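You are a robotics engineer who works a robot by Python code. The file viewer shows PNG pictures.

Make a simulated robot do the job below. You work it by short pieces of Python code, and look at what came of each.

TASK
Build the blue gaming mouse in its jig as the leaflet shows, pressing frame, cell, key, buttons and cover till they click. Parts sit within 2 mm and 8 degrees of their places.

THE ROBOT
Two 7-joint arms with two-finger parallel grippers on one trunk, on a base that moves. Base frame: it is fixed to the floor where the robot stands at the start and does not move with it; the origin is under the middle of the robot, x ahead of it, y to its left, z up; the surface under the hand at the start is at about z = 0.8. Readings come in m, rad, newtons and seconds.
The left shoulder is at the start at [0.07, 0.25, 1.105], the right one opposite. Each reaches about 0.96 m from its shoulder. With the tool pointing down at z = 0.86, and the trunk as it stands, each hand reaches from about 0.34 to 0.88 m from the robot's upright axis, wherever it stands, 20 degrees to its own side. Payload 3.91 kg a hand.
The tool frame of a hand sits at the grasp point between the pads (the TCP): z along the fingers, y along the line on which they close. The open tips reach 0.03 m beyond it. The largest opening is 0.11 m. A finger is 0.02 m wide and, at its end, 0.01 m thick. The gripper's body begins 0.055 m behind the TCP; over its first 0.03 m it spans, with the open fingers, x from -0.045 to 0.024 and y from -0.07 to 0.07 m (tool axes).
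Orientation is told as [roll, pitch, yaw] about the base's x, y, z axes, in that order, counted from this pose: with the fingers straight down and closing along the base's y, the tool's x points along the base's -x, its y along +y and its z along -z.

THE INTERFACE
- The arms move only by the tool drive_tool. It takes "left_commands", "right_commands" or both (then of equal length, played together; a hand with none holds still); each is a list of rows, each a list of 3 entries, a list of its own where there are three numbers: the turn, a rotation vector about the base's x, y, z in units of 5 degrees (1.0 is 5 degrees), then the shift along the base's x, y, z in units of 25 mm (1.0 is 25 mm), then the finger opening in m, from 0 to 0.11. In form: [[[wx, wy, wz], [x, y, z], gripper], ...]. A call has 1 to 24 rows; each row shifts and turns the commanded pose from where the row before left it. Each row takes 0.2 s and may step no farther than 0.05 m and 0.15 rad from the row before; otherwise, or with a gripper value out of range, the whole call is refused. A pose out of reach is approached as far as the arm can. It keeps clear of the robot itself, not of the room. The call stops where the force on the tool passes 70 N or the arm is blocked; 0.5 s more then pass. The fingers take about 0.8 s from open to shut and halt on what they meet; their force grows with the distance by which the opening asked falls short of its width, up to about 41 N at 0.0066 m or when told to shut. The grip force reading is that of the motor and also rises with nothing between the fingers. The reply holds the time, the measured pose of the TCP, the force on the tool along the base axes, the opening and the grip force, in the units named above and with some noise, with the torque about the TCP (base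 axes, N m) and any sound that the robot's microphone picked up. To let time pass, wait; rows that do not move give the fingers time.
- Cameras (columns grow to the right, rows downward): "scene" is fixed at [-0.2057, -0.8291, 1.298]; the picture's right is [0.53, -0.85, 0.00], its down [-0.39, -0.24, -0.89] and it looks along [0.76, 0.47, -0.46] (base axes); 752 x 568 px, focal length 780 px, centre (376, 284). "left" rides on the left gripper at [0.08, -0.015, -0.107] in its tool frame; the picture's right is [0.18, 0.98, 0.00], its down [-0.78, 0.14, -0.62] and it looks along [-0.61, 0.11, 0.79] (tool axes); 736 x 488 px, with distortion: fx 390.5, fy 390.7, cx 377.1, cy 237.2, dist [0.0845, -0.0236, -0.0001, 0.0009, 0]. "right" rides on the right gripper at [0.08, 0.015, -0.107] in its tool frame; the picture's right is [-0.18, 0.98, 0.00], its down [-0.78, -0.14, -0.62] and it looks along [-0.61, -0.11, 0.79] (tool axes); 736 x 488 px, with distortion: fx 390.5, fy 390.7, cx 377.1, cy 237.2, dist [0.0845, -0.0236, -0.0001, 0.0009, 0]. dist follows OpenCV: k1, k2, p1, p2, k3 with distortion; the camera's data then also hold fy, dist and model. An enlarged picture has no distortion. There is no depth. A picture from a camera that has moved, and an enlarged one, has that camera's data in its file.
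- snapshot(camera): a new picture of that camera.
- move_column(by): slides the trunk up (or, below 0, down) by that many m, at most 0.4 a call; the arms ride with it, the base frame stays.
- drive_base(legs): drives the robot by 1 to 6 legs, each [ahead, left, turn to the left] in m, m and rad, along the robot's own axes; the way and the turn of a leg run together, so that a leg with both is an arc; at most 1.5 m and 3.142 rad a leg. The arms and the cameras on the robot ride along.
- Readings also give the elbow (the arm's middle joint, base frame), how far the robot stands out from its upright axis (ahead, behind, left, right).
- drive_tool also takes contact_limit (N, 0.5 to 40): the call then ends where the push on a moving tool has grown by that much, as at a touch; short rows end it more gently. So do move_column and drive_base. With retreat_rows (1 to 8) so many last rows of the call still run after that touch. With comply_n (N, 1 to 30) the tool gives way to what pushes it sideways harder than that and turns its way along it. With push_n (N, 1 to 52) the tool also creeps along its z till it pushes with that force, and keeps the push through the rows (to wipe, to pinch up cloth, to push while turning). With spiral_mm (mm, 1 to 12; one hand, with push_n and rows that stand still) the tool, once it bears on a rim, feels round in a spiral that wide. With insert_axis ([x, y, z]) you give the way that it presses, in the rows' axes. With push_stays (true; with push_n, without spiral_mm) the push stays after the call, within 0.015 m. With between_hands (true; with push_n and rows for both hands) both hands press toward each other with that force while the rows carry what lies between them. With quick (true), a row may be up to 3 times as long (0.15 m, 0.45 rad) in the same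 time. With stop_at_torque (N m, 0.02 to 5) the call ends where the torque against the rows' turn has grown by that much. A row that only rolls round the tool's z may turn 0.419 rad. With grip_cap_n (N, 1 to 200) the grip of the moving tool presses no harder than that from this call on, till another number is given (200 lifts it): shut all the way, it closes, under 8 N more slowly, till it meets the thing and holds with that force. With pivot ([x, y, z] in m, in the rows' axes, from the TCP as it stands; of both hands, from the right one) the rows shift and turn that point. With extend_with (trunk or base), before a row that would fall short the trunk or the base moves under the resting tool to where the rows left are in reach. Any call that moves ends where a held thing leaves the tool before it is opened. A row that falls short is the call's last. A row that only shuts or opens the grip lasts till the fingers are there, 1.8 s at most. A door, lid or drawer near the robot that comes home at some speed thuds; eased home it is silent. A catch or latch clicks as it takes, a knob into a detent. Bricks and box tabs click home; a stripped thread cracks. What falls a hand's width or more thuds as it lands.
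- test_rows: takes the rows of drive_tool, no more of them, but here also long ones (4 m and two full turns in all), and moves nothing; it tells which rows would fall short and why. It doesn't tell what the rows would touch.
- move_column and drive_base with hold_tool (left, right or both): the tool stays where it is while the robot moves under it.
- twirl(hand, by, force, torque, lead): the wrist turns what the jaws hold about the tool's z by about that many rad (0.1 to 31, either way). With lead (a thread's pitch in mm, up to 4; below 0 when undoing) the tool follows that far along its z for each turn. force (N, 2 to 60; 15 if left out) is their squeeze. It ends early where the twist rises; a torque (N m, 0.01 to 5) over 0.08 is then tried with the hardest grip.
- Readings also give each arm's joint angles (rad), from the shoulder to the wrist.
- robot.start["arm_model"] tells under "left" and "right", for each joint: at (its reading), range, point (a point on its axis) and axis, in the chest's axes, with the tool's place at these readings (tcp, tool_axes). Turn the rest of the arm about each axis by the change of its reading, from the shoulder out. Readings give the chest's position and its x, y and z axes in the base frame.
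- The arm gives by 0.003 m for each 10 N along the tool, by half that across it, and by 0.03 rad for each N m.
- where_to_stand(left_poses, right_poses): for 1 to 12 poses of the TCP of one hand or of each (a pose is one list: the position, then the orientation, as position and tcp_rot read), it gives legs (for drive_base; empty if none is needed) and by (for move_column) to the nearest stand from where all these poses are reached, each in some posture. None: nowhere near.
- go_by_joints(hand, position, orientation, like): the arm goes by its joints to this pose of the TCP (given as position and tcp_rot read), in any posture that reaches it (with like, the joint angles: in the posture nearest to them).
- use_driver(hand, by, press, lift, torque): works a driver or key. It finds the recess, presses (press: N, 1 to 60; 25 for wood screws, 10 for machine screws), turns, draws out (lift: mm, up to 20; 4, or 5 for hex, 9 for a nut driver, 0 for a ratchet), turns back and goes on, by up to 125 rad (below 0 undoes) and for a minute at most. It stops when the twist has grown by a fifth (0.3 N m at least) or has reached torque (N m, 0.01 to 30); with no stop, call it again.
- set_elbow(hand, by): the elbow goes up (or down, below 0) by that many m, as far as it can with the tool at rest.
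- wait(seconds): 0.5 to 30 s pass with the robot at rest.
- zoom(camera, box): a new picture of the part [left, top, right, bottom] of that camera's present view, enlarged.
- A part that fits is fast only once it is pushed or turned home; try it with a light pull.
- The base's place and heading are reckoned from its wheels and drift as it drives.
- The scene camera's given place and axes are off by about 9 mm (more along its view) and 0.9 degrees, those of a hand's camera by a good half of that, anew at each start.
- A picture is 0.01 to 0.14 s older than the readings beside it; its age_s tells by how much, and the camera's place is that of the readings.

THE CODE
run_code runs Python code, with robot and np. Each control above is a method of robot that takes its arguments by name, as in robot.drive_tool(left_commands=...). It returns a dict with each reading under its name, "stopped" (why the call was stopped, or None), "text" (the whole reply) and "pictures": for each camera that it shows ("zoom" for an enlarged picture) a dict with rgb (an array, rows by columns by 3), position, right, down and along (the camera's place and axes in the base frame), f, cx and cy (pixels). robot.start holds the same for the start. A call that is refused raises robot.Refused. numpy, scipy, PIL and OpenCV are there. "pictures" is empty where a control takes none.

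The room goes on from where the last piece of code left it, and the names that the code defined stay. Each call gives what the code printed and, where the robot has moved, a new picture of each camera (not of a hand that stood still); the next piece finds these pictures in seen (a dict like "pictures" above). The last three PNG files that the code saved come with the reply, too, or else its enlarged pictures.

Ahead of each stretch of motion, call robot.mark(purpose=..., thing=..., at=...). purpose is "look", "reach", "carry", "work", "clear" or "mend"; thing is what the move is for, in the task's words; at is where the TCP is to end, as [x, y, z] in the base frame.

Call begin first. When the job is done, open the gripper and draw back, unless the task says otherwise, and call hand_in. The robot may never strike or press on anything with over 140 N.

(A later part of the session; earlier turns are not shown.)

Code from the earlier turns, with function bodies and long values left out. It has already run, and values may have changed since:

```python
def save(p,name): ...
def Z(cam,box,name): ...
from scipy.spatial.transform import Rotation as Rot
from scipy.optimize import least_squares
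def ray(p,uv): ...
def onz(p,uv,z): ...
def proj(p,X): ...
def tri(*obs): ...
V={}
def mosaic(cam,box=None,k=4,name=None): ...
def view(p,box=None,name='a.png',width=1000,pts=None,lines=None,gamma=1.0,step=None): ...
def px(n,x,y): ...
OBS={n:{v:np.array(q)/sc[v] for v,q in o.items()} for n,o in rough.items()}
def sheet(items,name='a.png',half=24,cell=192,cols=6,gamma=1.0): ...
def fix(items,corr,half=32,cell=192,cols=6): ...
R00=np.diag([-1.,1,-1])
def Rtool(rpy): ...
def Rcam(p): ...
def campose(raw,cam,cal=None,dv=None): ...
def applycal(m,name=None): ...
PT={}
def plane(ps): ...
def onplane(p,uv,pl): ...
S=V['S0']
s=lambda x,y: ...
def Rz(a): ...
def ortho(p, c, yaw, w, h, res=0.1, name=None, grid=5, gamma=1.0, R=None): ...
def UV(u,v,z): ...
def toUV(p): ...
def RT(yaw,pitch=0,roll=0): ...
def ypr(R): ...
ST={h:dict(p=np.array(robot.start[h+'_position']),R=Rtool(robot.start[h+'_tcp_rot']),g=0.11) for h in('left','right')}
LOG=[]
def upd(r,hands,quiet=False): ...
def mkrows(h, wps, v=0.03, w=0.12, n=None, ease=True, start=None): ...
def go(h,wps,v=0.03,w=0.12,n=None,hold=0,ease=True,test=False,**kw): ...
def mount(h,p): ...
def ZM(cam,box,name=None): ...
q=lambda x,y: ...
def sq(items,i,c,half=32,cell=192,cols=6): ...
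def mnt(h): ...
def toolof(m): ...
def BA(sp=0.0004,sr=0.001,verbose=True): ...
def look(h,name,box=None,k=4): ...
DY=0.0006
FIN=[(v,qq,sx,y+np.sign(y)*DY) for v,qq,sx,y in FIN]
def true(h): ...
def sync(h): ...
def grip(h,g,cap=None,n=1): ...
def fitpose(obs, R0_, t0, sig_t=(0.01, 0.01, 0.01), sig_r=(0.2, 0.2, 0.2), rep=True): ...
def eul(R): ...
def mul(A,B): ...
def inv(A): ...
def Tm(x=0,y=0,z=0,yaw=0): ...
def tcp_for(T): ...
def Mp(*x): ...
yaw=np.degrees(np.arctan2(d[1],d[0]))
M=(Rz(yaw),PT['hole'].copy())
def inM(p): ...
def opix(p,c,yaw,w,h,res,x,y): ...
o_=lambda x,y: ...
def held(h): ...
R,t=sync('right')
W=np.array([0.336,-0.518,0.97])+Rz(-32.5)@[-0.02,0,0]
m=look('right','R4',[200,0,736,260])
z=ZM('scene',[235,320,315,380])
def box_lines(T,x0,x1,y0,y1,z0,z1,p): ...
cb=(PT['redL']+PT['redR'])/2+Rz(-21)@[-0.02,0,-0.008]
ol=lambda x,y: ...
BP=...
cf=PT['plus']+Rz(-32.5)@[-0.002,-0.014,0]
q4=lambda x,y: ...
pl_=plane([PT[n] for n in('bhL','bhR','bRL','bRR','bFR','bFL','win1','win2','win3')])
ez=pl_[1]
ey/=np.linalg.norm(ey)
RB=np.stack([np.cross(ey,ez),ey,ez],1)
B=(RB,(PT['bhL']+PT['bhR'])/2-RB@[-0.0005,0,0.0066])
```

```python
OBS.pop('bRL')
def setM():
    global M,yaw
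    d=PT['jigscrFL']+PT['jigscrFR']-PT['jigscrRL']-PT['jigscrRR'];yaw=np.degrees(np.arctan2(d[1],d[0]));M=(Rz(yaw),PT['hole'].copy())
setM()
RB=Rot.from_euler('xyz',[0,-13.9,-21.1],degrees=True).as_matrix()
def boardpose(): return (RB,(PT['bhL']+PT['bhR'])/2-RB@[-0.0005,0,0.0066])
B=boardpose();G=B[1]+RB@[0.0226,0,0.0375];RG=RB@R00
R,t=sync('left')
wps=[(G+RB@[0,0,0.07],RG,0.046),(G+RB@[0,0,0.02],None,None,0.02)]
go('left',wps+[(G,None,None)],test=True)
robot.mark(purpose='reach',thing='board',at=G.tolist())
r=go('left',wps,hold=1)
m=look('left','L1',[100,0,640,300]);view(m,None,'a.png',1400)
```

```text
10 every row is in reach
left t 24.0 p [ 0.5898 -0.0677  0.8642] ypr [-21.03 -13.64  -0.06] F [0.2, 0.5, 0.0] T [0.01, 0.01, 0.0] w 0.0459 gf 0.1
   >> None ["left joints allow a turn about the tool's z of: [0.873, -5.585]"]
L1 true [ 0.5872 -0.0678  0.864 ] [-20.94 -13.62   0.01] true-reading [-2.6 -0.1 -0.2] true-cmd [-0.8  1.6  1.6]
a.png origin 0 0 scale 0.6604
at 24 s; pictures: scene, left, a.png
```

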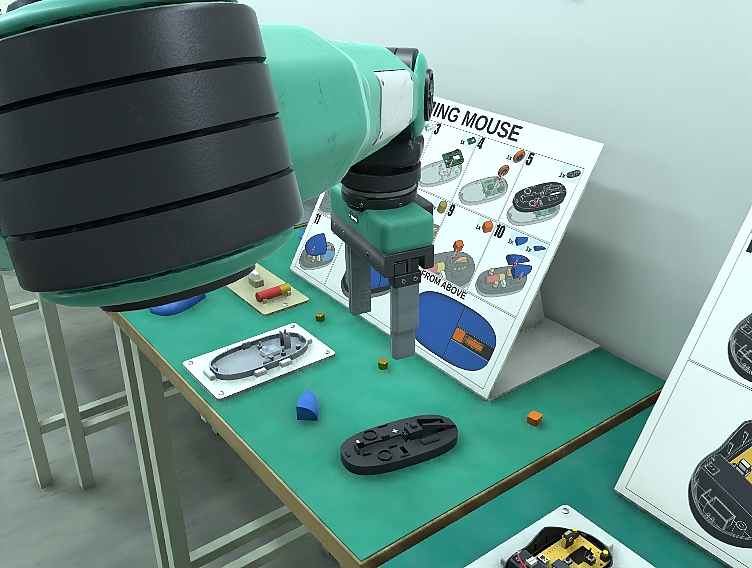

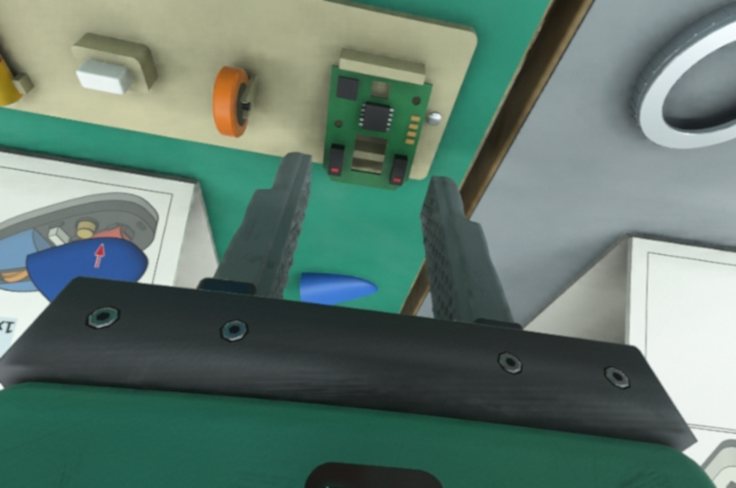

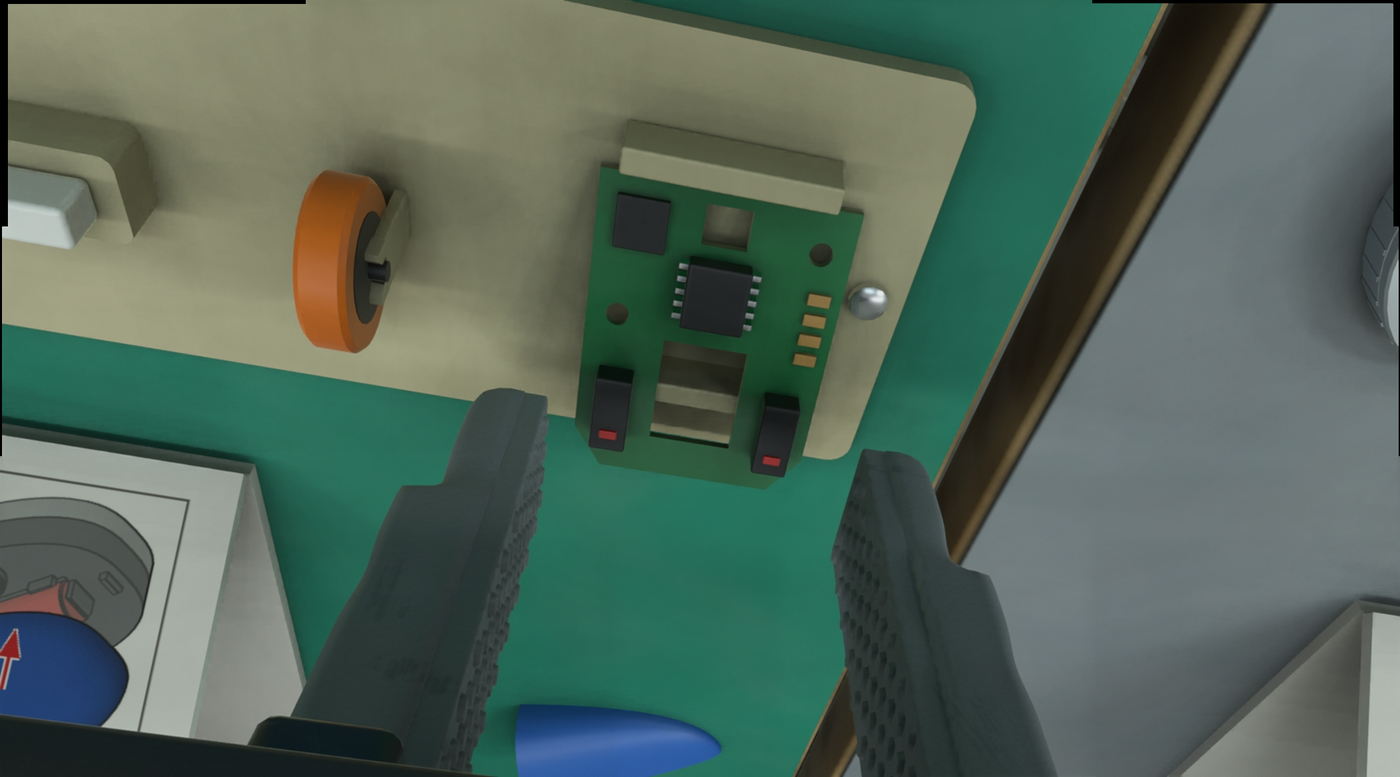

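```python
mm=m;fq=[px('a',548,396),px('a',863,450),px('a',832,555)]
m=look('left','L1',[0,0,736,320])
def conv(p1,p2,uv): return np.array([(uv[0]-p1['cx'])/p1['f']*p2['f']+p2['cx'],(uv[1]-p1['cy'])/p1['f']*p2['f']+p2['cy']])
ns=['bhL','bhR','bRR','bFR','bFL','redL','redR','win1','win2','pad1','pad4','chip3','chip4','lleafin','arrow11']
it=[(n+' L1',m,proj(m,PT[n])[0]) for n in ns]+[('f%d L1'%i,m,conv(mm,m,qq)) for i,qq in enumerate(fq)]
sheet(it,'a.png',half=32,gamma=0.6)
ortho(m,B[1]+RB@[0.01,0,0.0066],0,66,50,0.06,'b.png',gamma=0.6,R=RB)
```

```text
L1 true [ 0.5872 -0.0678  0.864 ] [-20.94 -13.62   0.01] true-reading [-2.6 -0.1 -0.2] true-cmd [-0.8  1.6  1.6]
at 24 s; pictures: a.png, b.png
```

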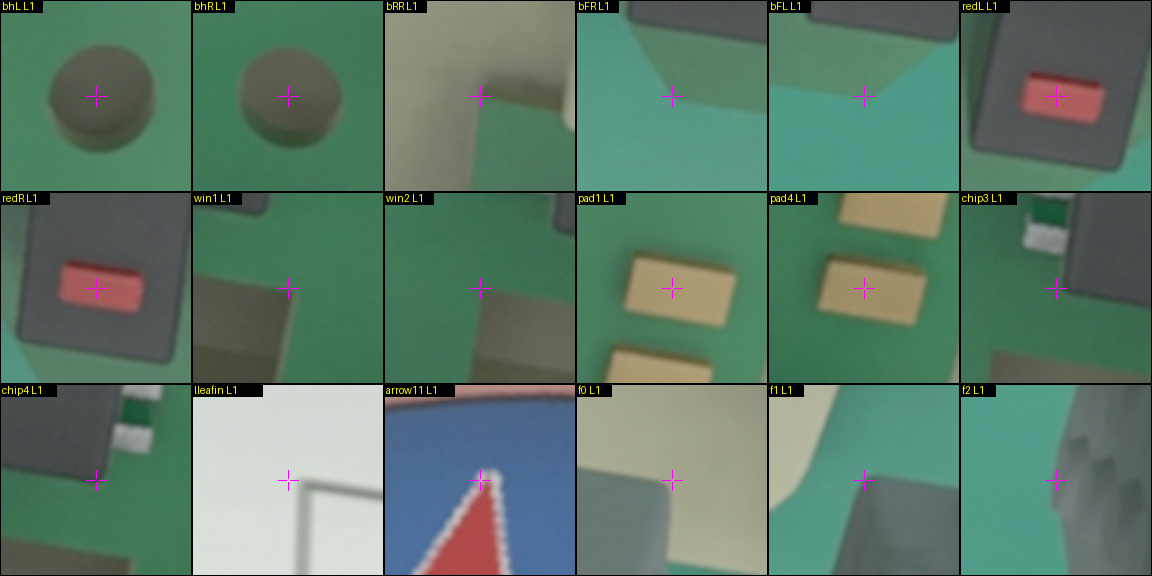

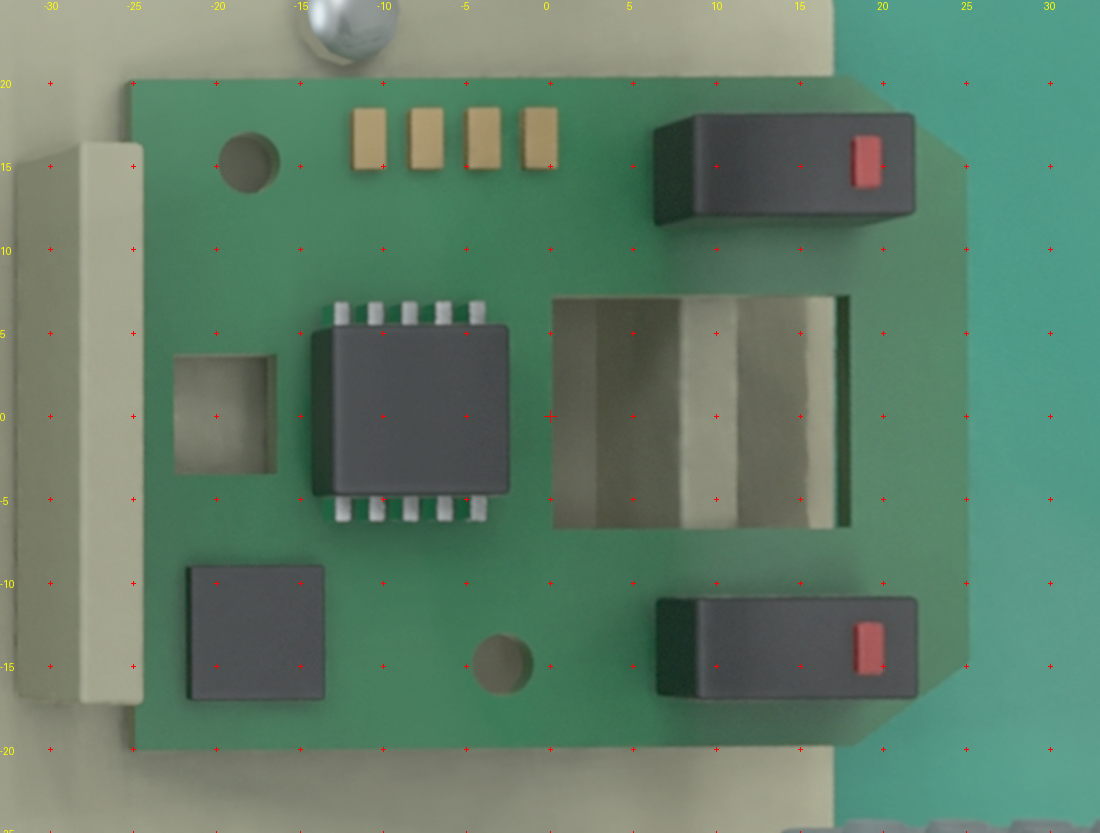

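```python
fix(it[:15],[(102,98),(291,97),(479,100),(671,98),(872,99),(1062,101),(101,290),(295,289),(482,289),(680,292),(872,294),(1062,293),(103,481),(304,484),(489,480)])
FIN+=[('L1',sq(it,15,(671,484)),1,-.02295-DY),('L1',sq(it,16,(863,474)),1,.02295+DY)]
BA(verbose=False);setM();print(M[1],yaw)
BM=dict(bhL=(-8,15,6.6),bhR=(7,-15,6.6),bRR=(-15,-20,6.6),bFR=(35,-15,6.6),bFL=(35,15,6.6),win1=(10,7,6.6),win2=(10,-7,6.6))
B=fitpose([(V[v],X,qq) for n,X in BM.items() for v,qq in OBS[n].items()],*B);RB=B[0]
for n in('redL','redR','pad1','pad4','chip3','chip4'): BM[n]=tuple(RB.T@(PT[n]-B[1])*1000)
G=B[1]+RB@[0.0226,0,0.0376];RG=RB@R00
sync('left')
r=go('left',[(G+RB@[0,0,0.001],RG,0.042)],v=0.008,hold=2)
R,t=sync('left');print('err',RB.T@(t-G)*1000,ypr(R),ypr(RG))
a=ZM('left',[270,70,490,215],'a.png')
```

```text
scene [10.8 -6.5  6.4  2.7 -0.5 -7.4] +- [1.7 1.5 1.5 1.4 1.7 1. ]
left [-2.4 -7.6 -4.7  5.2  0.1 -0.8] +- [2.6 2.2 1.3 0.4 0.6 0.5]
right [ 3.6 -5.1  5.8 -1.   1.7  4.2] +- [1.8 1.6 1.1 0.3 0.4 0.5]
finger [0.0096 0.03  ]
hole [ 0.4065 -0.297   0.8064] +- [0.4042 0.4188 0.8083]
[ 0.4065 -0.297   0.8064] -21.16747863495478
fit t [ 0.5804 -0.0664  0.8014] ypr [-20.82 -13.63  -0.18] res [-0.4  0.1  0.   0.  -0.8  0.4 -0.3 -0.1 -0.3  0.1 -0.1  0.3 -0.6  0.  -0.4 -0.3  0.5 -0.3 -0.2 -0.1  0.1 -0.2  1.3  0.5 -0.  -0.1  0.1 -0.  -1.
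 -0.1  0.7 -0.  -0.2 -0.1  0.8  0.2 -0.4 -0.7 -0.2  0.3 -0.1 -0.7]
left t 25.3 p [ 0.5934 -0.0723  0.8424] ypr [-20.97 -13.75  -0.17] F [-0.3, -0.6, -0.2] T [0.02, 0.03, 0.02] w 0.043 gf 0.1
   >> None ['left_mean force: [-0.01, -0.29, -0.25]', 'right_mean force: [-0.17, -0.12, -0.31]', "left joints allow a turn about the tool's z of: [0.873, -5.585]"]
err [-0.8914 -0.3476  1.1998] [-20.9625 -13.8512  -0.1995] [-20.8157 -13.6312  -0.1801]
at 25 s; pictures: scene, left, a.png
```

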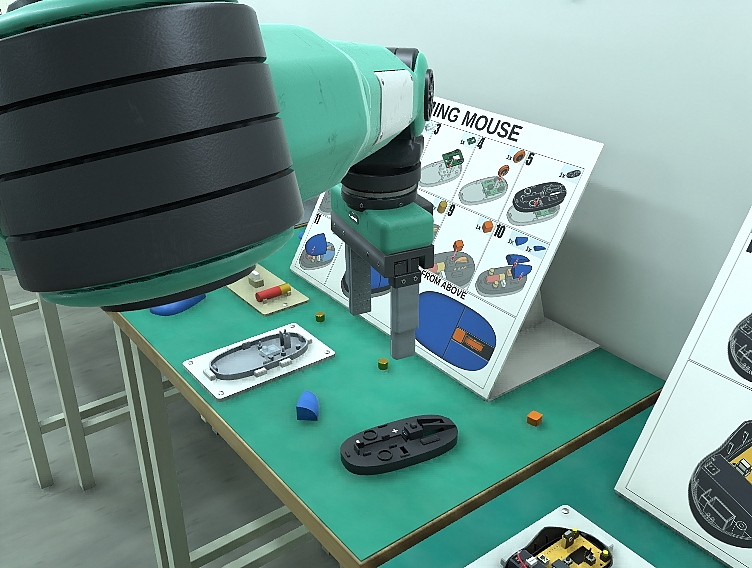

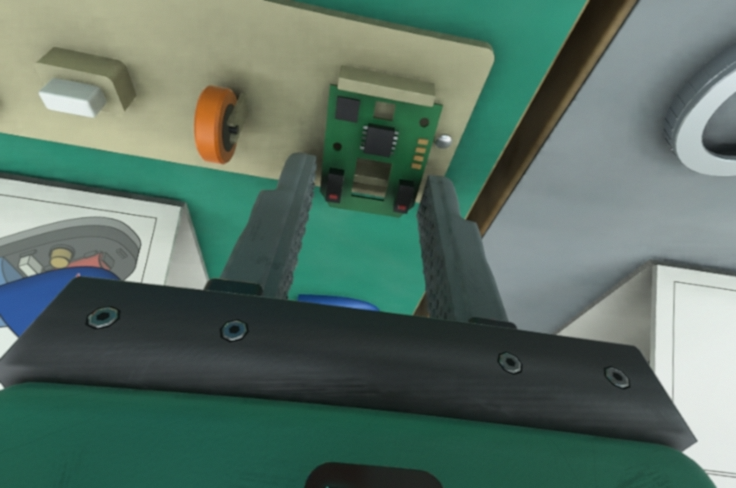

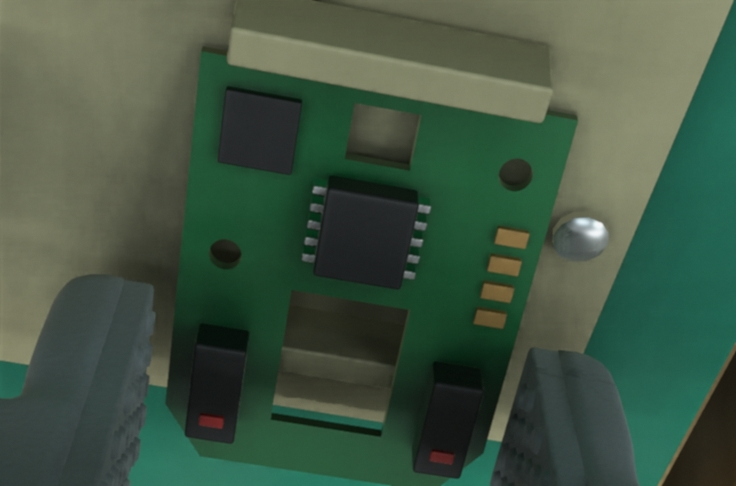

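```python
def settle_grip(h,p,cap,R=None):
    rows,end=mkrows(h,[(p,R,None)],n=1);rows.append([[0,0,0],[0,0,0],0.0])
    r=robot.drive_tool(**{h+'_commands':rows},grip_cap_n=cap);ST[h]['g']=0.0;upd(r,[h]);R_,t=sync(h);print('err (tool-ish axes)',(R_@R00).T@(t-p)*1000,ypr(R_));return r
settle_grip('left',G,15)
a=ZM('left',[290,70,470,225],'a.png');print(a['rgb'].shape)
print({n:proj(a,B[1]+B[0]@np.array(X)/1000)[0].round(1).tolist() for n,X in BM.items()})
```

```text
left t 27.0 p [ 0.5935 -0.0724  0.8428] ypr [-21.03 -13.98  -0.34] F [-0.3, -1.0, 2.0] T [0.05, 0.06, 0.05] w 0.0334 gf 12.1
   >> None ["left joints allow a turn about the tool's z of: [0.873, -5.585]"]
err (tool-ish axes) [1.2716 0.1722 1.6718] [-21.0379 -13.9167  -0.3953]
(486, 736, 3)
{'bhL': [507.0, 134.5], 'bhR': [232.5, 211.6], 'bRR': [209.0, 16.3], 'bFR': [209.4, 405.5], 'bFL': [429.4, 439.3], 'win1': [407.7, 264.2], 'win2': [295.1, 245.4], 'redL': [438.5, 406.3], 'redR': [219.4, 372.0], 'pad1': [504.3, 195.7], 'pad4': [483.8, 273.6], 'chip3': [315.9, 230.9], 'chip4': [398.4, 243.8]}
at 27 s; pictures: scene, left, a.png
```

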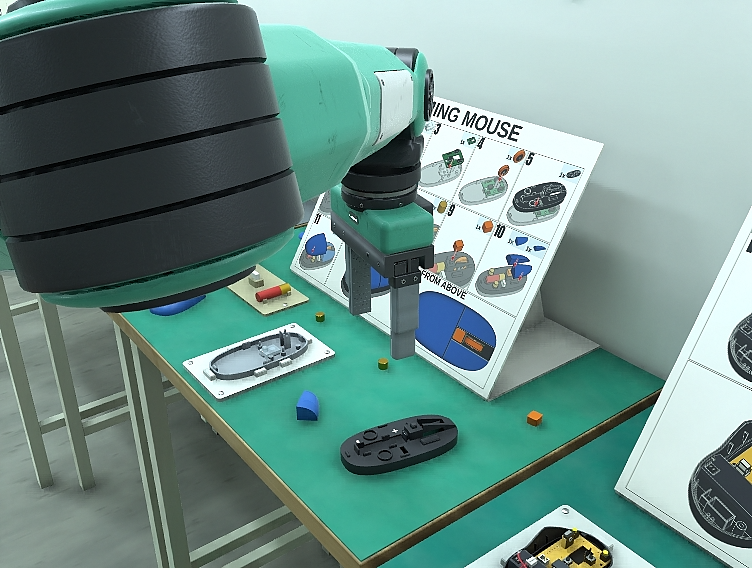

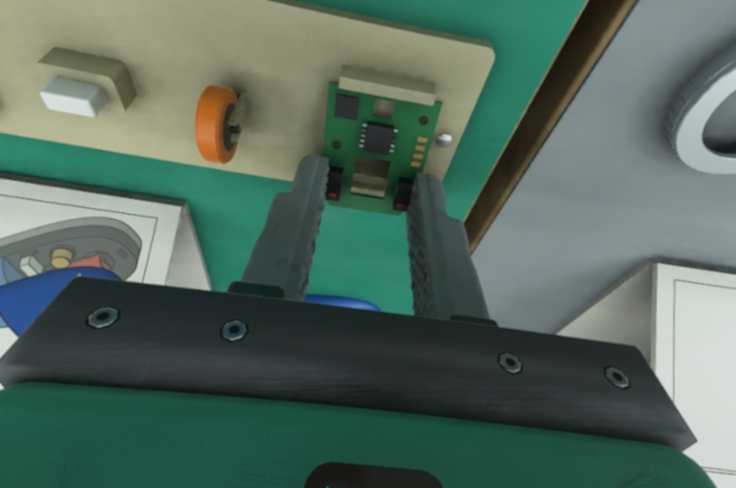

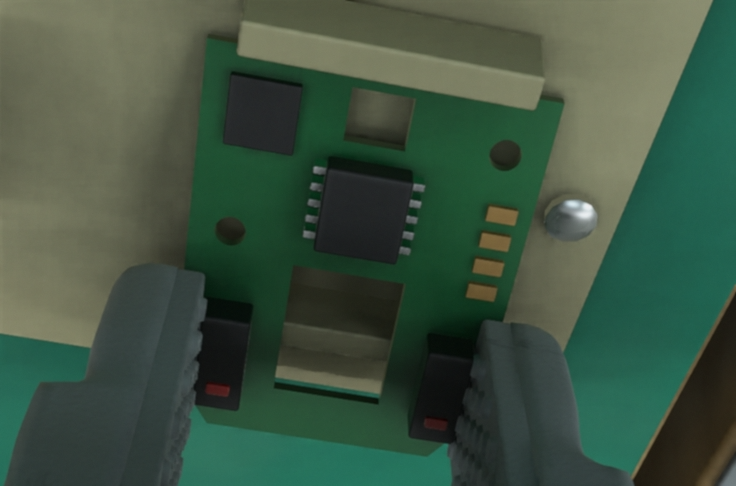

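```python
print(a['raw'],a['age_s']);print(seen['left']['position'],seen['left']['along'],seen['left']['age_s'])
a2=ZM('left',[290,70,470,225],'a.png');print(a2['raw'],a2['cx'],a2['cy'],a['cx'],a['cy'],a2['f'])
print({n:proj(a2,B[1]+B[0]@np.array(X)/1000)[0].round(1).tolist() for n,X in BM.items()})
a3=ZM('left',[270,70,490,215],'b.png');print(a3['cx'],a3['cy'],a3['f'])
print({n:proj(a3,B[1]+B[0]@np.array(X)/1000)[0].round(1).tolist() for n,X in BM.items()})
```

```text
{'position': array([ 0.4919, -0.0473,  0.9299]), 'right': array([ 0.1943,  0.9798, -0.0492]), 'down': array([ 0.6166, -0.083 ,  0.7828]), 'along': array([ 0.7629, -0.1825, -0.6203])} 0.076
[ 0.4919 -0.0473  0.9299] [ 0.7629 -0.1825 -0.6203] 0.076
{'position': array([ 0.4919, -0.0473,  0.9299]), 'right': array([ 0.1943,  0.9798, -0.0492]), 'down': array([ 0.6166, -0.083 ,  0.7828]), 'along': array([ 0.7629, -0.1825, -0.6203])} 359.0 525.0 359.0 525.0 1244.7
{'bhL': [507.0, 134.5], 'bhR': [232.5, 211.6], 'bRR': [209.0, 16.3], 'bFR': [209.4, 405.5], 'bFL': [429.4, 439.3], 'win1': [407.7, 264.2], 'win2': [295.1, 245.4], 'redL': [438.5, 406.3], 'redR': [219.4, 372.0], 'pad1': [504.3, 195.7], 'pad4': [483.8, 273.6], 'chip3': [315.9, 230.9], 'chip4': [398.4, 243.8]}
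358.6 557.7 1315.6
{'bhL': [515.0, 145.0], 'bhR': [224.9, 226.4], 'bRR': [200.1, 20.1], 'bFR': [200.5, 431.4], 'bFL': [433.0, 467.1], 'win1': [410.1, 282.1], 'win2': [291.0, 262.1], 'redL': [442.6, 432.2], 'redR': [211.1, 396.0], 'pad1': [512.2, 209.6], 'pad4': [490.6, 292.0], 'chip3': [313.1, 246.8], 'chip4': [400.3, 260.4]}
at 27 s; pictures: a.png, b.png
```

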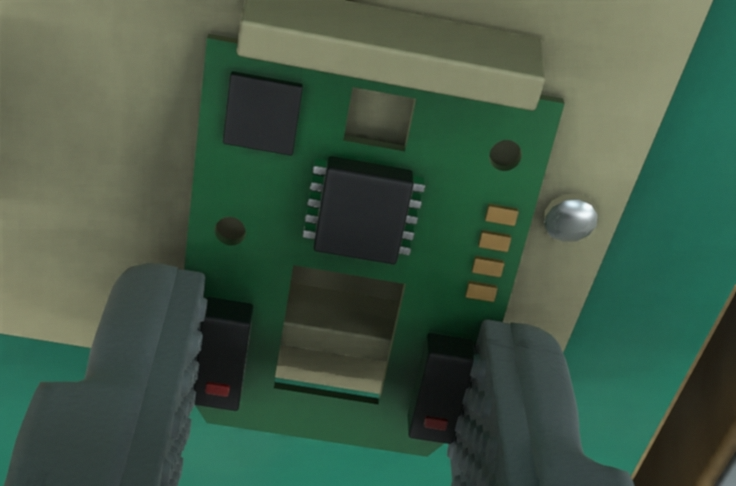

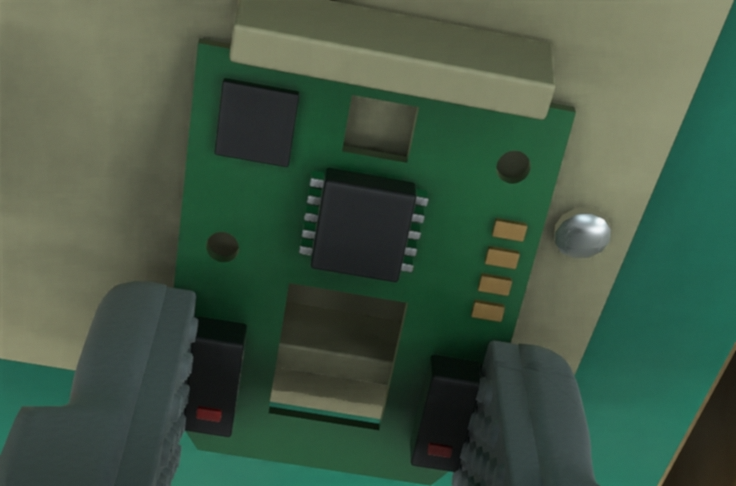

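```python
pk=dict(bhL=(513,166.5),bhR=(222.5,246.5),bRR=(198,43),win1=(407.5,302),win2=(288.5,284),redL=(439.5,451),redR=(209,415.5),pad1=(510,231),pad4=(488,312),chip3=(311,268),chip4=(398,281))
Bs=fitpose([(a3,BM[n],qq) for n,qq in pk.items()],*B,sig_t=(.003,.003,.003),sig_r=(.01,.01,.02))
H=mul(inv(toolof(a3)),Bs);print('in hand',H[1]*1000,eul(R00@H[0]),'tips in board',inv(H)[1]*1000-[0,0,30])
Rg,pg=tcp_for(Tm(0,0,0));R,t=sync('left');print(pg,ypr(Rg))
wps=[(t+UV(0.002,0,0.012),None,None,0.01),(t+UV(-0.005,-0.015,0.05),RT(-21,-9),None,0.02),(pg+UV(0.01,0.04,0.05),Rg,None),(pg+[0,0,0.035],None,None,0.02),(pg+[0,0,0.023],None,None,0.012)]
go('left',wps+[(pg,None,None)],test=True)
robot.mark(purpose='carry',thing='board',at=pg.tolist())
r=go('left',wps,v=0.035,hold=2)
m=look('left','L2',[230,0,540,260]);view(m,None,'a.png',1400)
b=ZM('scene',[230,295,330,370],'b.png')
```

```text
fit t [ 0.5819 -0.0669  0.8032] ypr [-20.96 -13.58  -0.41] res [-0.4  0.3  0.1  0.5  0.1 -0.   0.2  0.1  0.2 -1.6  0.6  0.4 -0.3  0.1 -0.3 -0.3  0.   0.1 -0.1 -0.1 -0.   0.3]
in hand [22.1582 -0.0141 37.8063] [0.07 0.34 0.  ] tips in board [21.9334 -0.0117  7.9372]
[ 0.427  -0.3049  0.8443] [-21.2417  -0.34    -0.0041]
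17 left hand would fall short: row 15 (row 15: joint 2 at its end (1 is at the shoulder); short by 0.009 m and 0.0 rad; no clear posture reaches the last pose from here; it does with the base -0.071 m ahead and -0.071 to the left; it does with the tool turned by [-0.244, 0.087, 0.0] rad about the base axes; with extend_with the robot looks for a place from which the rows are in reach)
left t 30.5 p [ 0.4314 -0.2993  0.8787] ypr [-21.08  -0.11  -0.06] F [-0.6, 0.3, -0.1] T [0.01, -0.01, -0.01] w 0.0334 gf 12.1
   >> None ['left hand out of reach, approached as far as the arm can: row 14 (row 14: joint 2 at its end (1 is at the shoulder); short by 0.01 m and 0.0 rad)', "left joints allow a turn about the tool's z of: [1.047, -4.887]"]
L2 true [ 0.4307 -0.2999  0.8784] [-21.02  -0.2    0.02] true-reading [-0.7 -0.6 -0.3] true-cmd [ 3.7  5.  11.1]
a.png origin 0 0 scale 1.1002
at 30 s; pictures: scene, left, a.png, b.png
```

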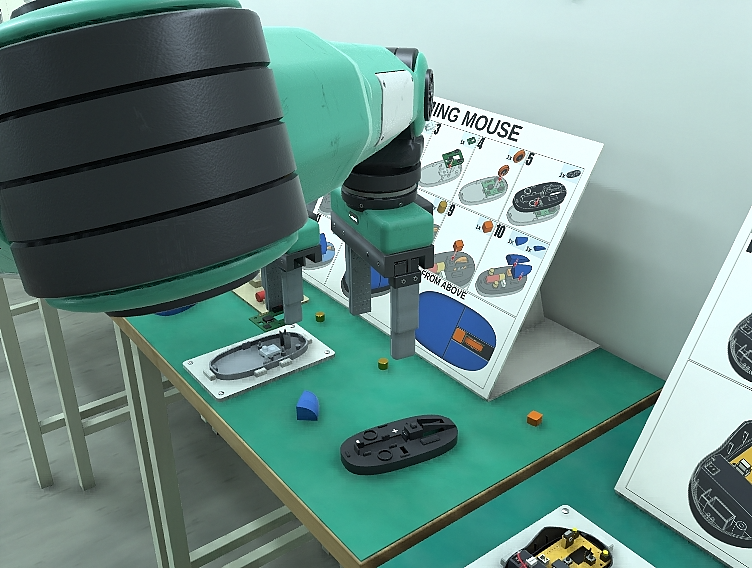

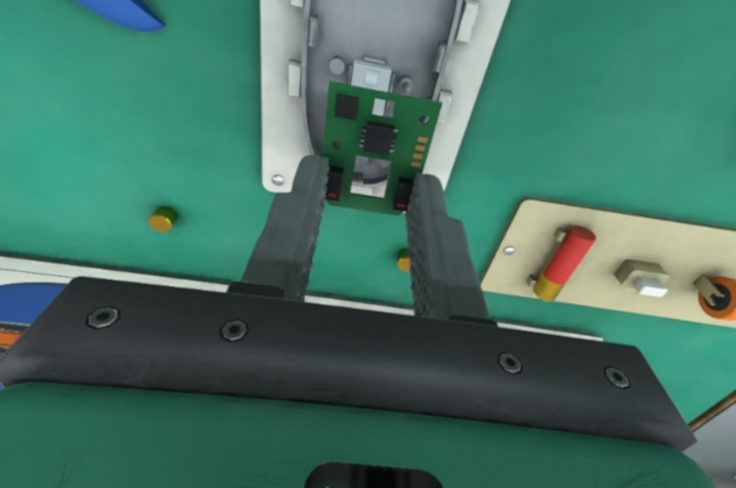

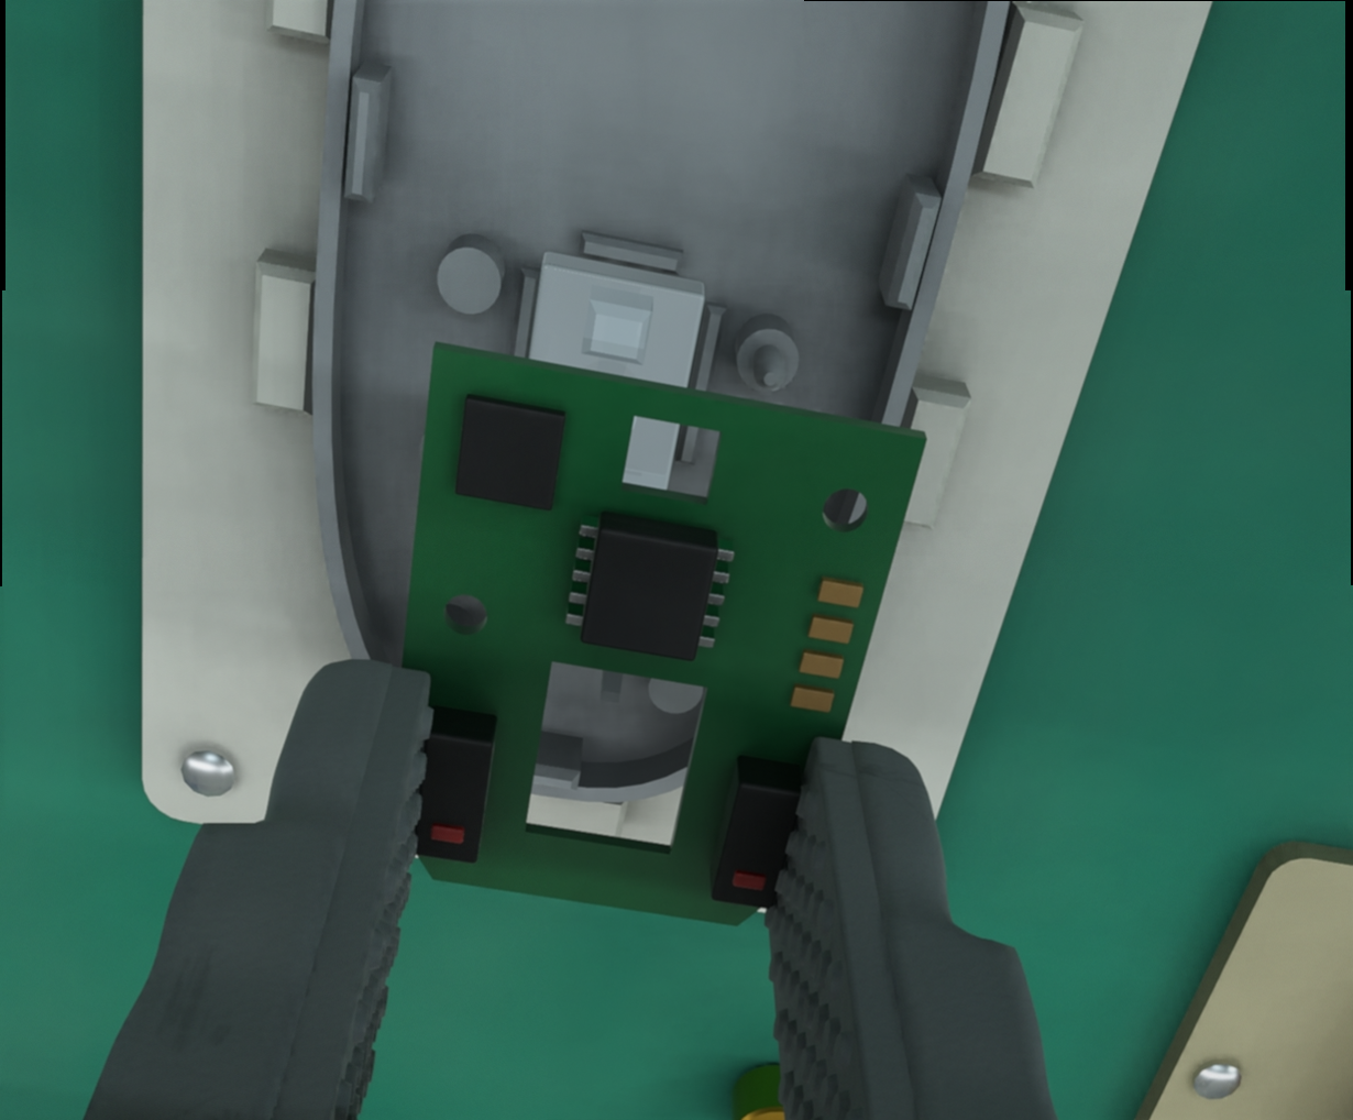

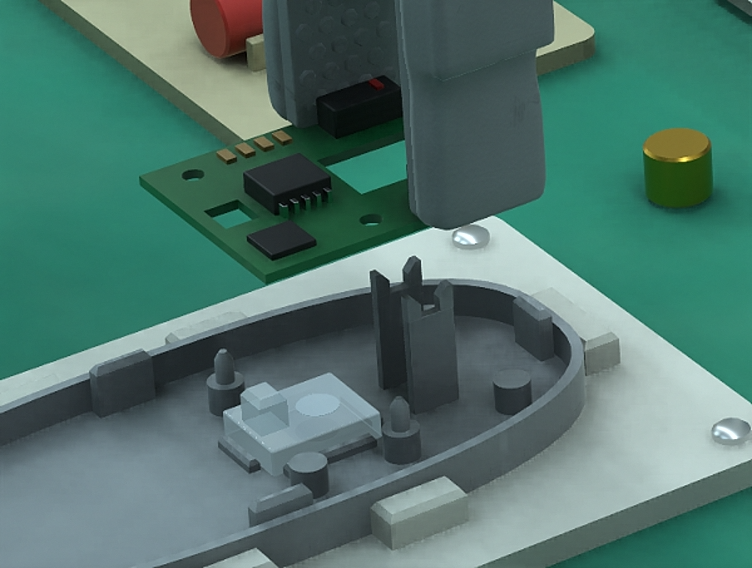

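```python
print(LOG[-1]['text'])
AM=robot.start['arm_model']
def FK(h,q):
    a=AM[h];R=np.eye(3);t=np.zeros(3);pts=[]
    for i in range(7):
        p=np.array(a['point'][i]);Ri=Rot.from_rotvec(np.array(a['axis'][i])*(q[i]-a['at'][i])).as_matrix();pts.append(R@p+t)
        t=R@(p-Ri@p)+t;R=R@Ri
    return R@np.array(a['tool_axes']).T,R@np.array(a['tcp'])+t,np.array(pts)
def IK(h,R,p,q0,head=0,base=(0,0),chest=1.104,elbow_z=None):
    Rb=Rz(head);tb=np.array([base[0],base[1],chest])+Rb@[0.004,-0.0015,0];rg=np.array(AM[h]['range'])
    def res(q):
        Rf,pf,pts=FK(h,q);mid=rg.mean(1);hw=(rg[:,1]-rg[:,0])/2
        e=[(Rb@pf+tb-p)*100,Rot.from_matrix(Rb@Rf@R.T).as_rotvec()*30,0.3*((q-mid)/hw)**4]
        if elbow_z: e.append([(pts[3][2]+tb[2]-elbow_z)*10])
        return np.concatenate(e)
    s_=least_squares(res,q0);q=s_.x
    return q,np.minimum(q-rg[:,0],rg[:,1]-q),FK(h,q)[2]@Rb.T+tb
ql=LOG[-1]['left_joint angles'];qr=LOG[-1]['right_joint angles']
for head in(0,-10,-15,-21):
    for X in((22,0,38),(-45,0,45)):
        q,mg,pts=IK('left',RT(-21),Mp(*X),ql,head);print(head,X,'L',q.round(2),mg.min().round(2),pts[3].round(2))
    for p_ in(Mp(-17,0,45),np.array([0.336,-0.518,0.835]),np.array([0.448,-0.618,0.832])):
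        q,mg,pts=IK('right',RT(-21),p_,qr,head);print(head,'R',q.round(2),mg.min().round(2),pts[3].round(2))
```

```text
clock: 30.5
left_position: [0.4314, -0.2993, 0.8787]
left_tcp_rot: [-0.001, -0.002, -0.368]
left_force: [-0.6, 0.3, -0.1]
left_torque: [0.01, -0.01, -0.01]
left_gripper_width: 0.0334
left_grasp_force: 12.1
left_joint angles: [1.433, -0.405, -1.525, 1.225, -1.73, 1.616, -1.887]
left_elbow: [0.4278, 0.0744, 1.0574]
left hand out of reach, approached as far as the arm can: row 14 (row 14: joint 2 at its end (1 is at the shoulder); short by 0.01 m and 0.0 rad)
right_position: [0.319, -0.5063, 0.9697]
right_tcp_rot: [0.004, -0.002, -0.567]
right_force: [0.6, 1.1, 0.4]
right_torque: [-0.01, 0.03, -0.01]
right_gripper_width: 0.0785
right_grasp_force: 0.1
right_joint angles: [0.787, 2.011, -0.81, 2.286, -1.325, 1.386, -2.197]
right_elbow: [-0.0322, -0.619, 1.2231]
left joints allow a turn about the tool's z of: [1.047, -4.887]
trunk travel left (down, up): [-0.539, 0.401]
robot x, y, heading: [0.0002, 0.0001, 0.003]
stands out: [0.501, 0.29, 0.325, 0.7]
chest position: [0.0033, -0.0036, 1.1017]
chest axes: [[1.0, 0.0, -0.0025], [0.0001, 1.0, 0.003], [0.0025, -0.003, 1.0]]
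0 (22, 0, 38) L [ 1.45 -0.43 -1.65  1.17 -1.66  1.5  -1.89] -0.03 [0.42 0.06 1.06]
0 (-45, 0, 45) L [ 1.48 -0.38 -1.67  1.42 -1.64  1.5  -1.7 ] 0.02 [0.43 0.08 1.07]
0 R [-0.82  2.23  0.44  2.37 -1.59  0.92 -1.57] 0.15 [ 0.27 -0.56  1.26]
0 R [ 0.35  1.9  -0.84  2.2  -1.57  1.02 -2.34] 0.31 [ 0.04 -0.63  1.22]
0 R [-0.23  1.69 -0.11  1.72 -1.49  1.22 -2.63] 0.37 [ 0.1  -0.65  1.15]
-10 (22, 0, 38) L [ 1.52 -0.23 -1.7   1.34 -1.59  1.44 -1.76] 0.17 [0.47 0.06 1.08]
-10 (-45, 0, 45) L [ 1.55 -0.2  -1.72  1.56 -1.59  1.43 -1.57] 0.2 [0.48 0.07 1.09]
-10 R [-1.01  2.42  0.69  2.24 -1.51  0.94 -1.64] 0.14 [ 0.25 -0.56  1.26]
-10 R [-0.51  1.92  0.07  2.12 -1.53  1.03 -2.31] 0.39 [ 0.04 -0.64  1.22]
-10 R [ 1.4   1.3  -1.57  1.62 -1.62  1.41 -2.62] 0.38 [ 0.08 -0.65  1.08]
-15 (22, 0, 38) L [ 1.54 -0.12 -1.73  1.43 -1.57  1.41 -1.69] 0.28 [0.5  0.05 1.09]
-15 (-45, 0, 45) L [ 1.57 -0.11 -1.74  1.63 -1.57  1.4  -1.51] 0.29 [0.5  0.06 1.1 ]
-15 R [-0.73  3.15  0.2   2.18 -3.61 -0.28  0.71] -0.75 [ 0.27 -0.33  1.39]
-15 R [ 1.34  1.37 -1.54  2.07 -1.71  1.42 -2.32] 0.44 [-0.   -0.66  1.08]
-15 R [-1.    2.24  0.44  1.56 -1.14  0.96 -2.72] 0.15 [ 0.14 -0.62  1.23]
-21 (22, 0, 38) L [ 1.57  0.   -1.76  1.53 -1.56  1.39 -1.62] 0.4 [0.52 0.05 1.1 ]
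-21 (-45, 0, 45) L [ 1.6   0.   -1.77  1.71 -1.56  1.37 -1.43] 0.4 [0.52 0.05 1.11]
-21 R [-0.77  3.15  0.33  2.09 -3.77 -0.38  0.84] -0.9 [ 0.25 -0.35  1.38]
-21 R [-0.89  2.24  0.42  2.   -1.38  0.9  -2.35] 0.26 [ 0.06 -0.62  1.25]
-21 R [ 1.49  0.98 -1.68  1.47 -1.59  1.4  -2.65] 0.35 [ 0.08 -0.64  1.09]
at 30 s; pictures: none, as the robot has not moved
```

```python
robot.mark(purpose='carry',thing='board',at=pg.tolist())
r=robot.drive_base(legs=[[0,0,-0.227]],hold_tool='both');upd(r,['left','right']);print(r['text'])
m=look('left','L3',[60,0,736,320]);view(m,None,'a.png',1500)
m=look('right','R5',[300,0,736,290]);view(m,None,'c.png',1400,gamma=0.7)
b=ZM('scene',[230,295,330,370],'b.png')
```

```text
left t 33.0 p [ 0.4292 -0.3     0.8775] ypr [-21.37  -0.17  -0.23] F [0.3, -0.3, 0.3] T [0.01, 0.02, 0.04] w 0.0334 gf 12.3
right t 33.0 p [ 0.3173 -0.505   0.9711] ypr [-32.54   0.     0.06] F [0.2, -1.3, 0.1] T [-0.02, -0.05, -0.04] w 0.0785 gf 0.1
clock: 33.0
left_position: [0.4292, -0.3, 0.8775]
left_tcp_rot: [-0.004, -0.003, -0.373]
left_force: [0.3, -0.3, 0.3]
left_torque: [0.01, 0.02, 0.04]
left_gripper_width: 0.0334
left_grasp_force: 12.3
left_joint angles: [1.422, -0.134, -1.501, 1.442, -1.735, 1.635, -1.719]
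left_elbow: [0.4882, 0.0646, 1.047]
right_position: [0.3173, -0.505, 0.9711]
right_tcp_rot: [0.001, 0.0, -0.568]
right_force: [0.2, -1.3, 0.1]
right_torque: [-0.02, -0.05, -0.04]
right_gripper_width: 0.0785
right_grasp_force: 0.1
right_joint angles: [0.805, 1.381, -0.553, 2.178, -1.536, 1.855, -2.068]
right_elbow: [-0.0081, -0.659, 1.057]
trunk travel left (down, up): [-0.54, 0.4]
robot x, y, heading: [-0.0021, -0.002, -0.23]
stands out: [0.54, 0.29, 0.314, 0.723]
chest position: [0.0027, -0.0017, 1.1043]
chest axes: [[0.9739, -0.2268, -0.0033], [0.2269, 0.9739, 0.0023], [0.0027, -0.003, 1.0]]
L3 true [ 0.4287 -0.3016  0.8797] [-21.2   -0.21  -0.19] true-reading [-0.5 -1.6  2.2] true-cmd [ 1.8  3.3 12.4]
a.png origin 0 0 scale 0.5716
R5 true [ 0.3176 -0.5064  0.9704] [-32.63  -0.11   0.02] true-reading [ 0.3 -1.4 -0.7] true-cmd [-1.6  0.8  0.4]
c.png origin 0 0 scale 0.8255
at 33 s; pictures: scene, a.png, c.png, b.png
```

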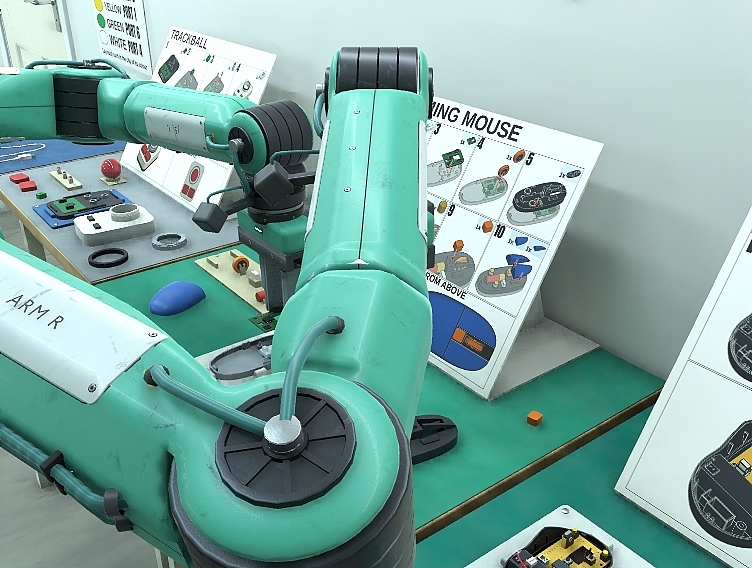

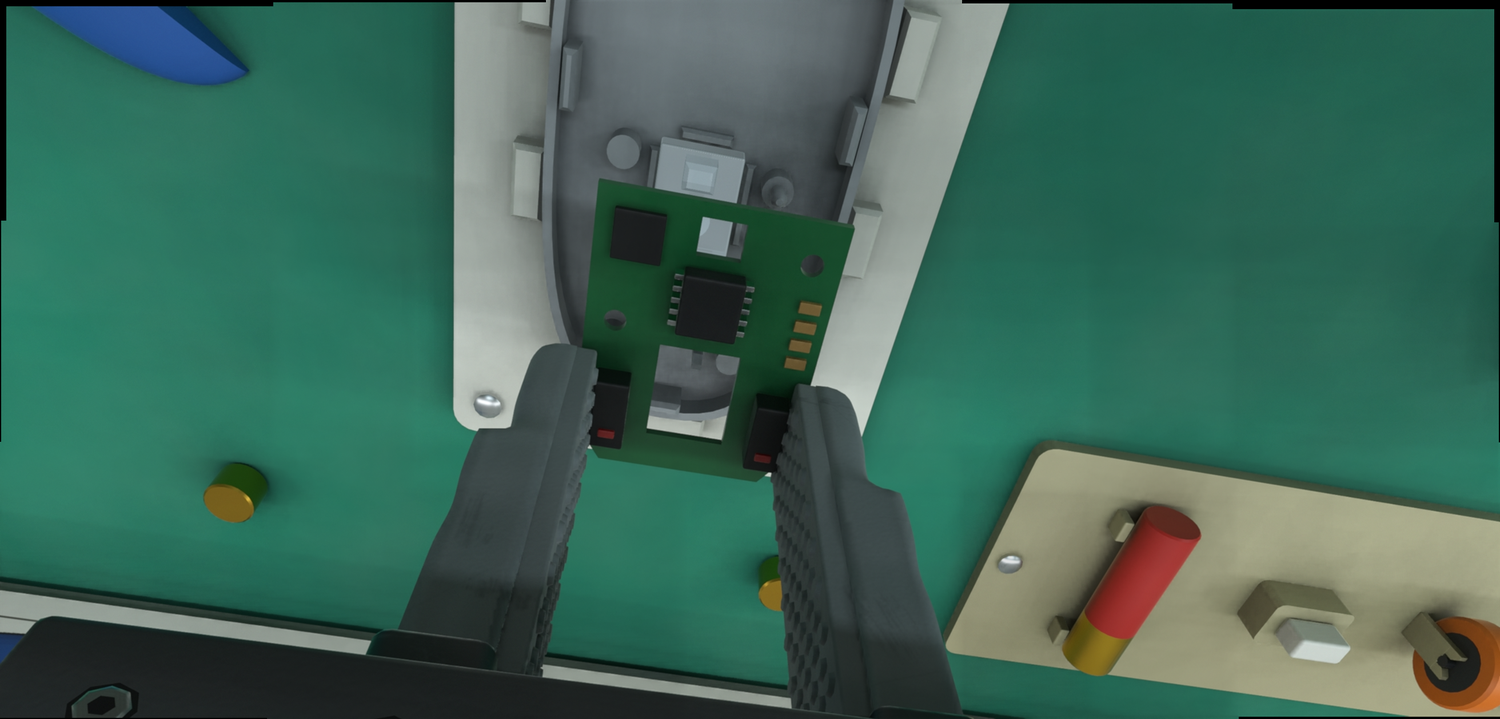

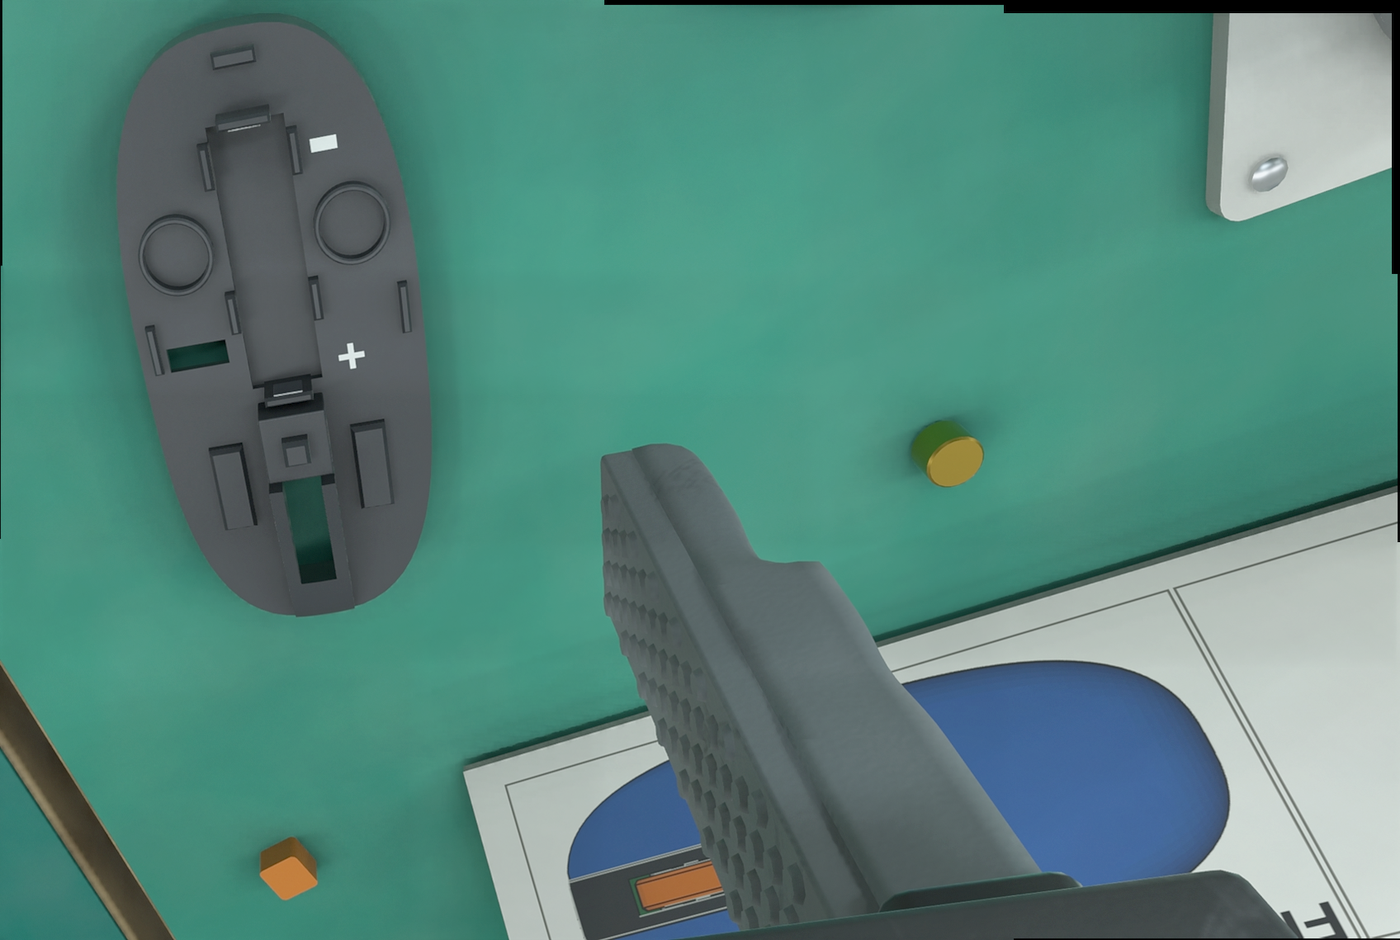

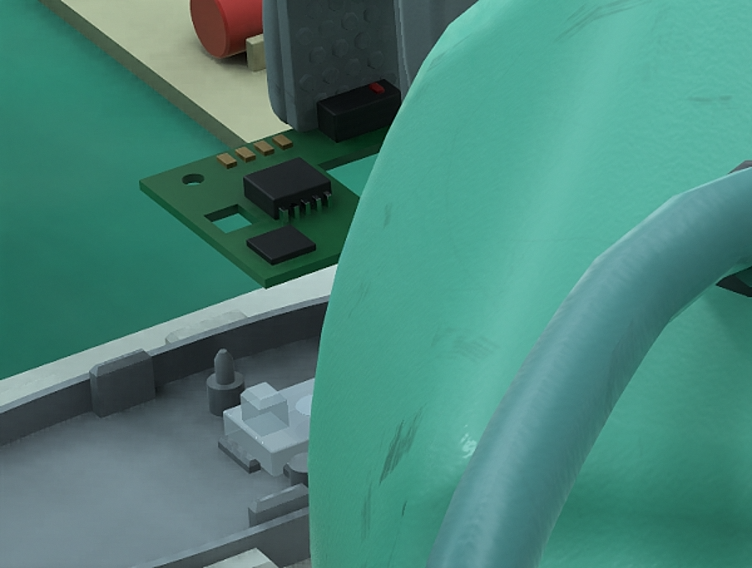

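```python
def addobs(v,scale,d):
    for n,qq in d.items(): OBS.setdefault(n,{})[v]=np.array(qq)/scale
addobs('L2',1.1002,dict(jigscrFR=(208,773),trayscrR=(1218,1081),pinL=(771,379),bossRR=(470,281)))
it=[('bossRR '+v,V[v],proj(V[v],Mp(-10,-15,5))[0]) for v in('R0','S0')]
it+=[(n+' L3',V['L3'],np.array(qq)/.5716) for n,qq in dict(jigscrFR=(488,405),trayscrR=(1009,564),w1=(229,501),pinL=(780,202),bossRR=(623,152),dongle=(1319,649)).items()]
it+=[(n+' R5',V['R5'],np.array(qq)/.8255) for n,qq in dict(plus=(351,356),w1=(955,462),jigscrFR=(1269,174),leafBRin=(506,786),key=(293,883)).items()]
it+=[(n+' R4',V['R4'],OBS[n]['R4']) for n in('plus','w1','jigscrFR','leafBRin')]
sheet(it,'a.png',half=64,cell=256,gamma=0.8)
```

```text
at 33 s; pictures: a.png
```

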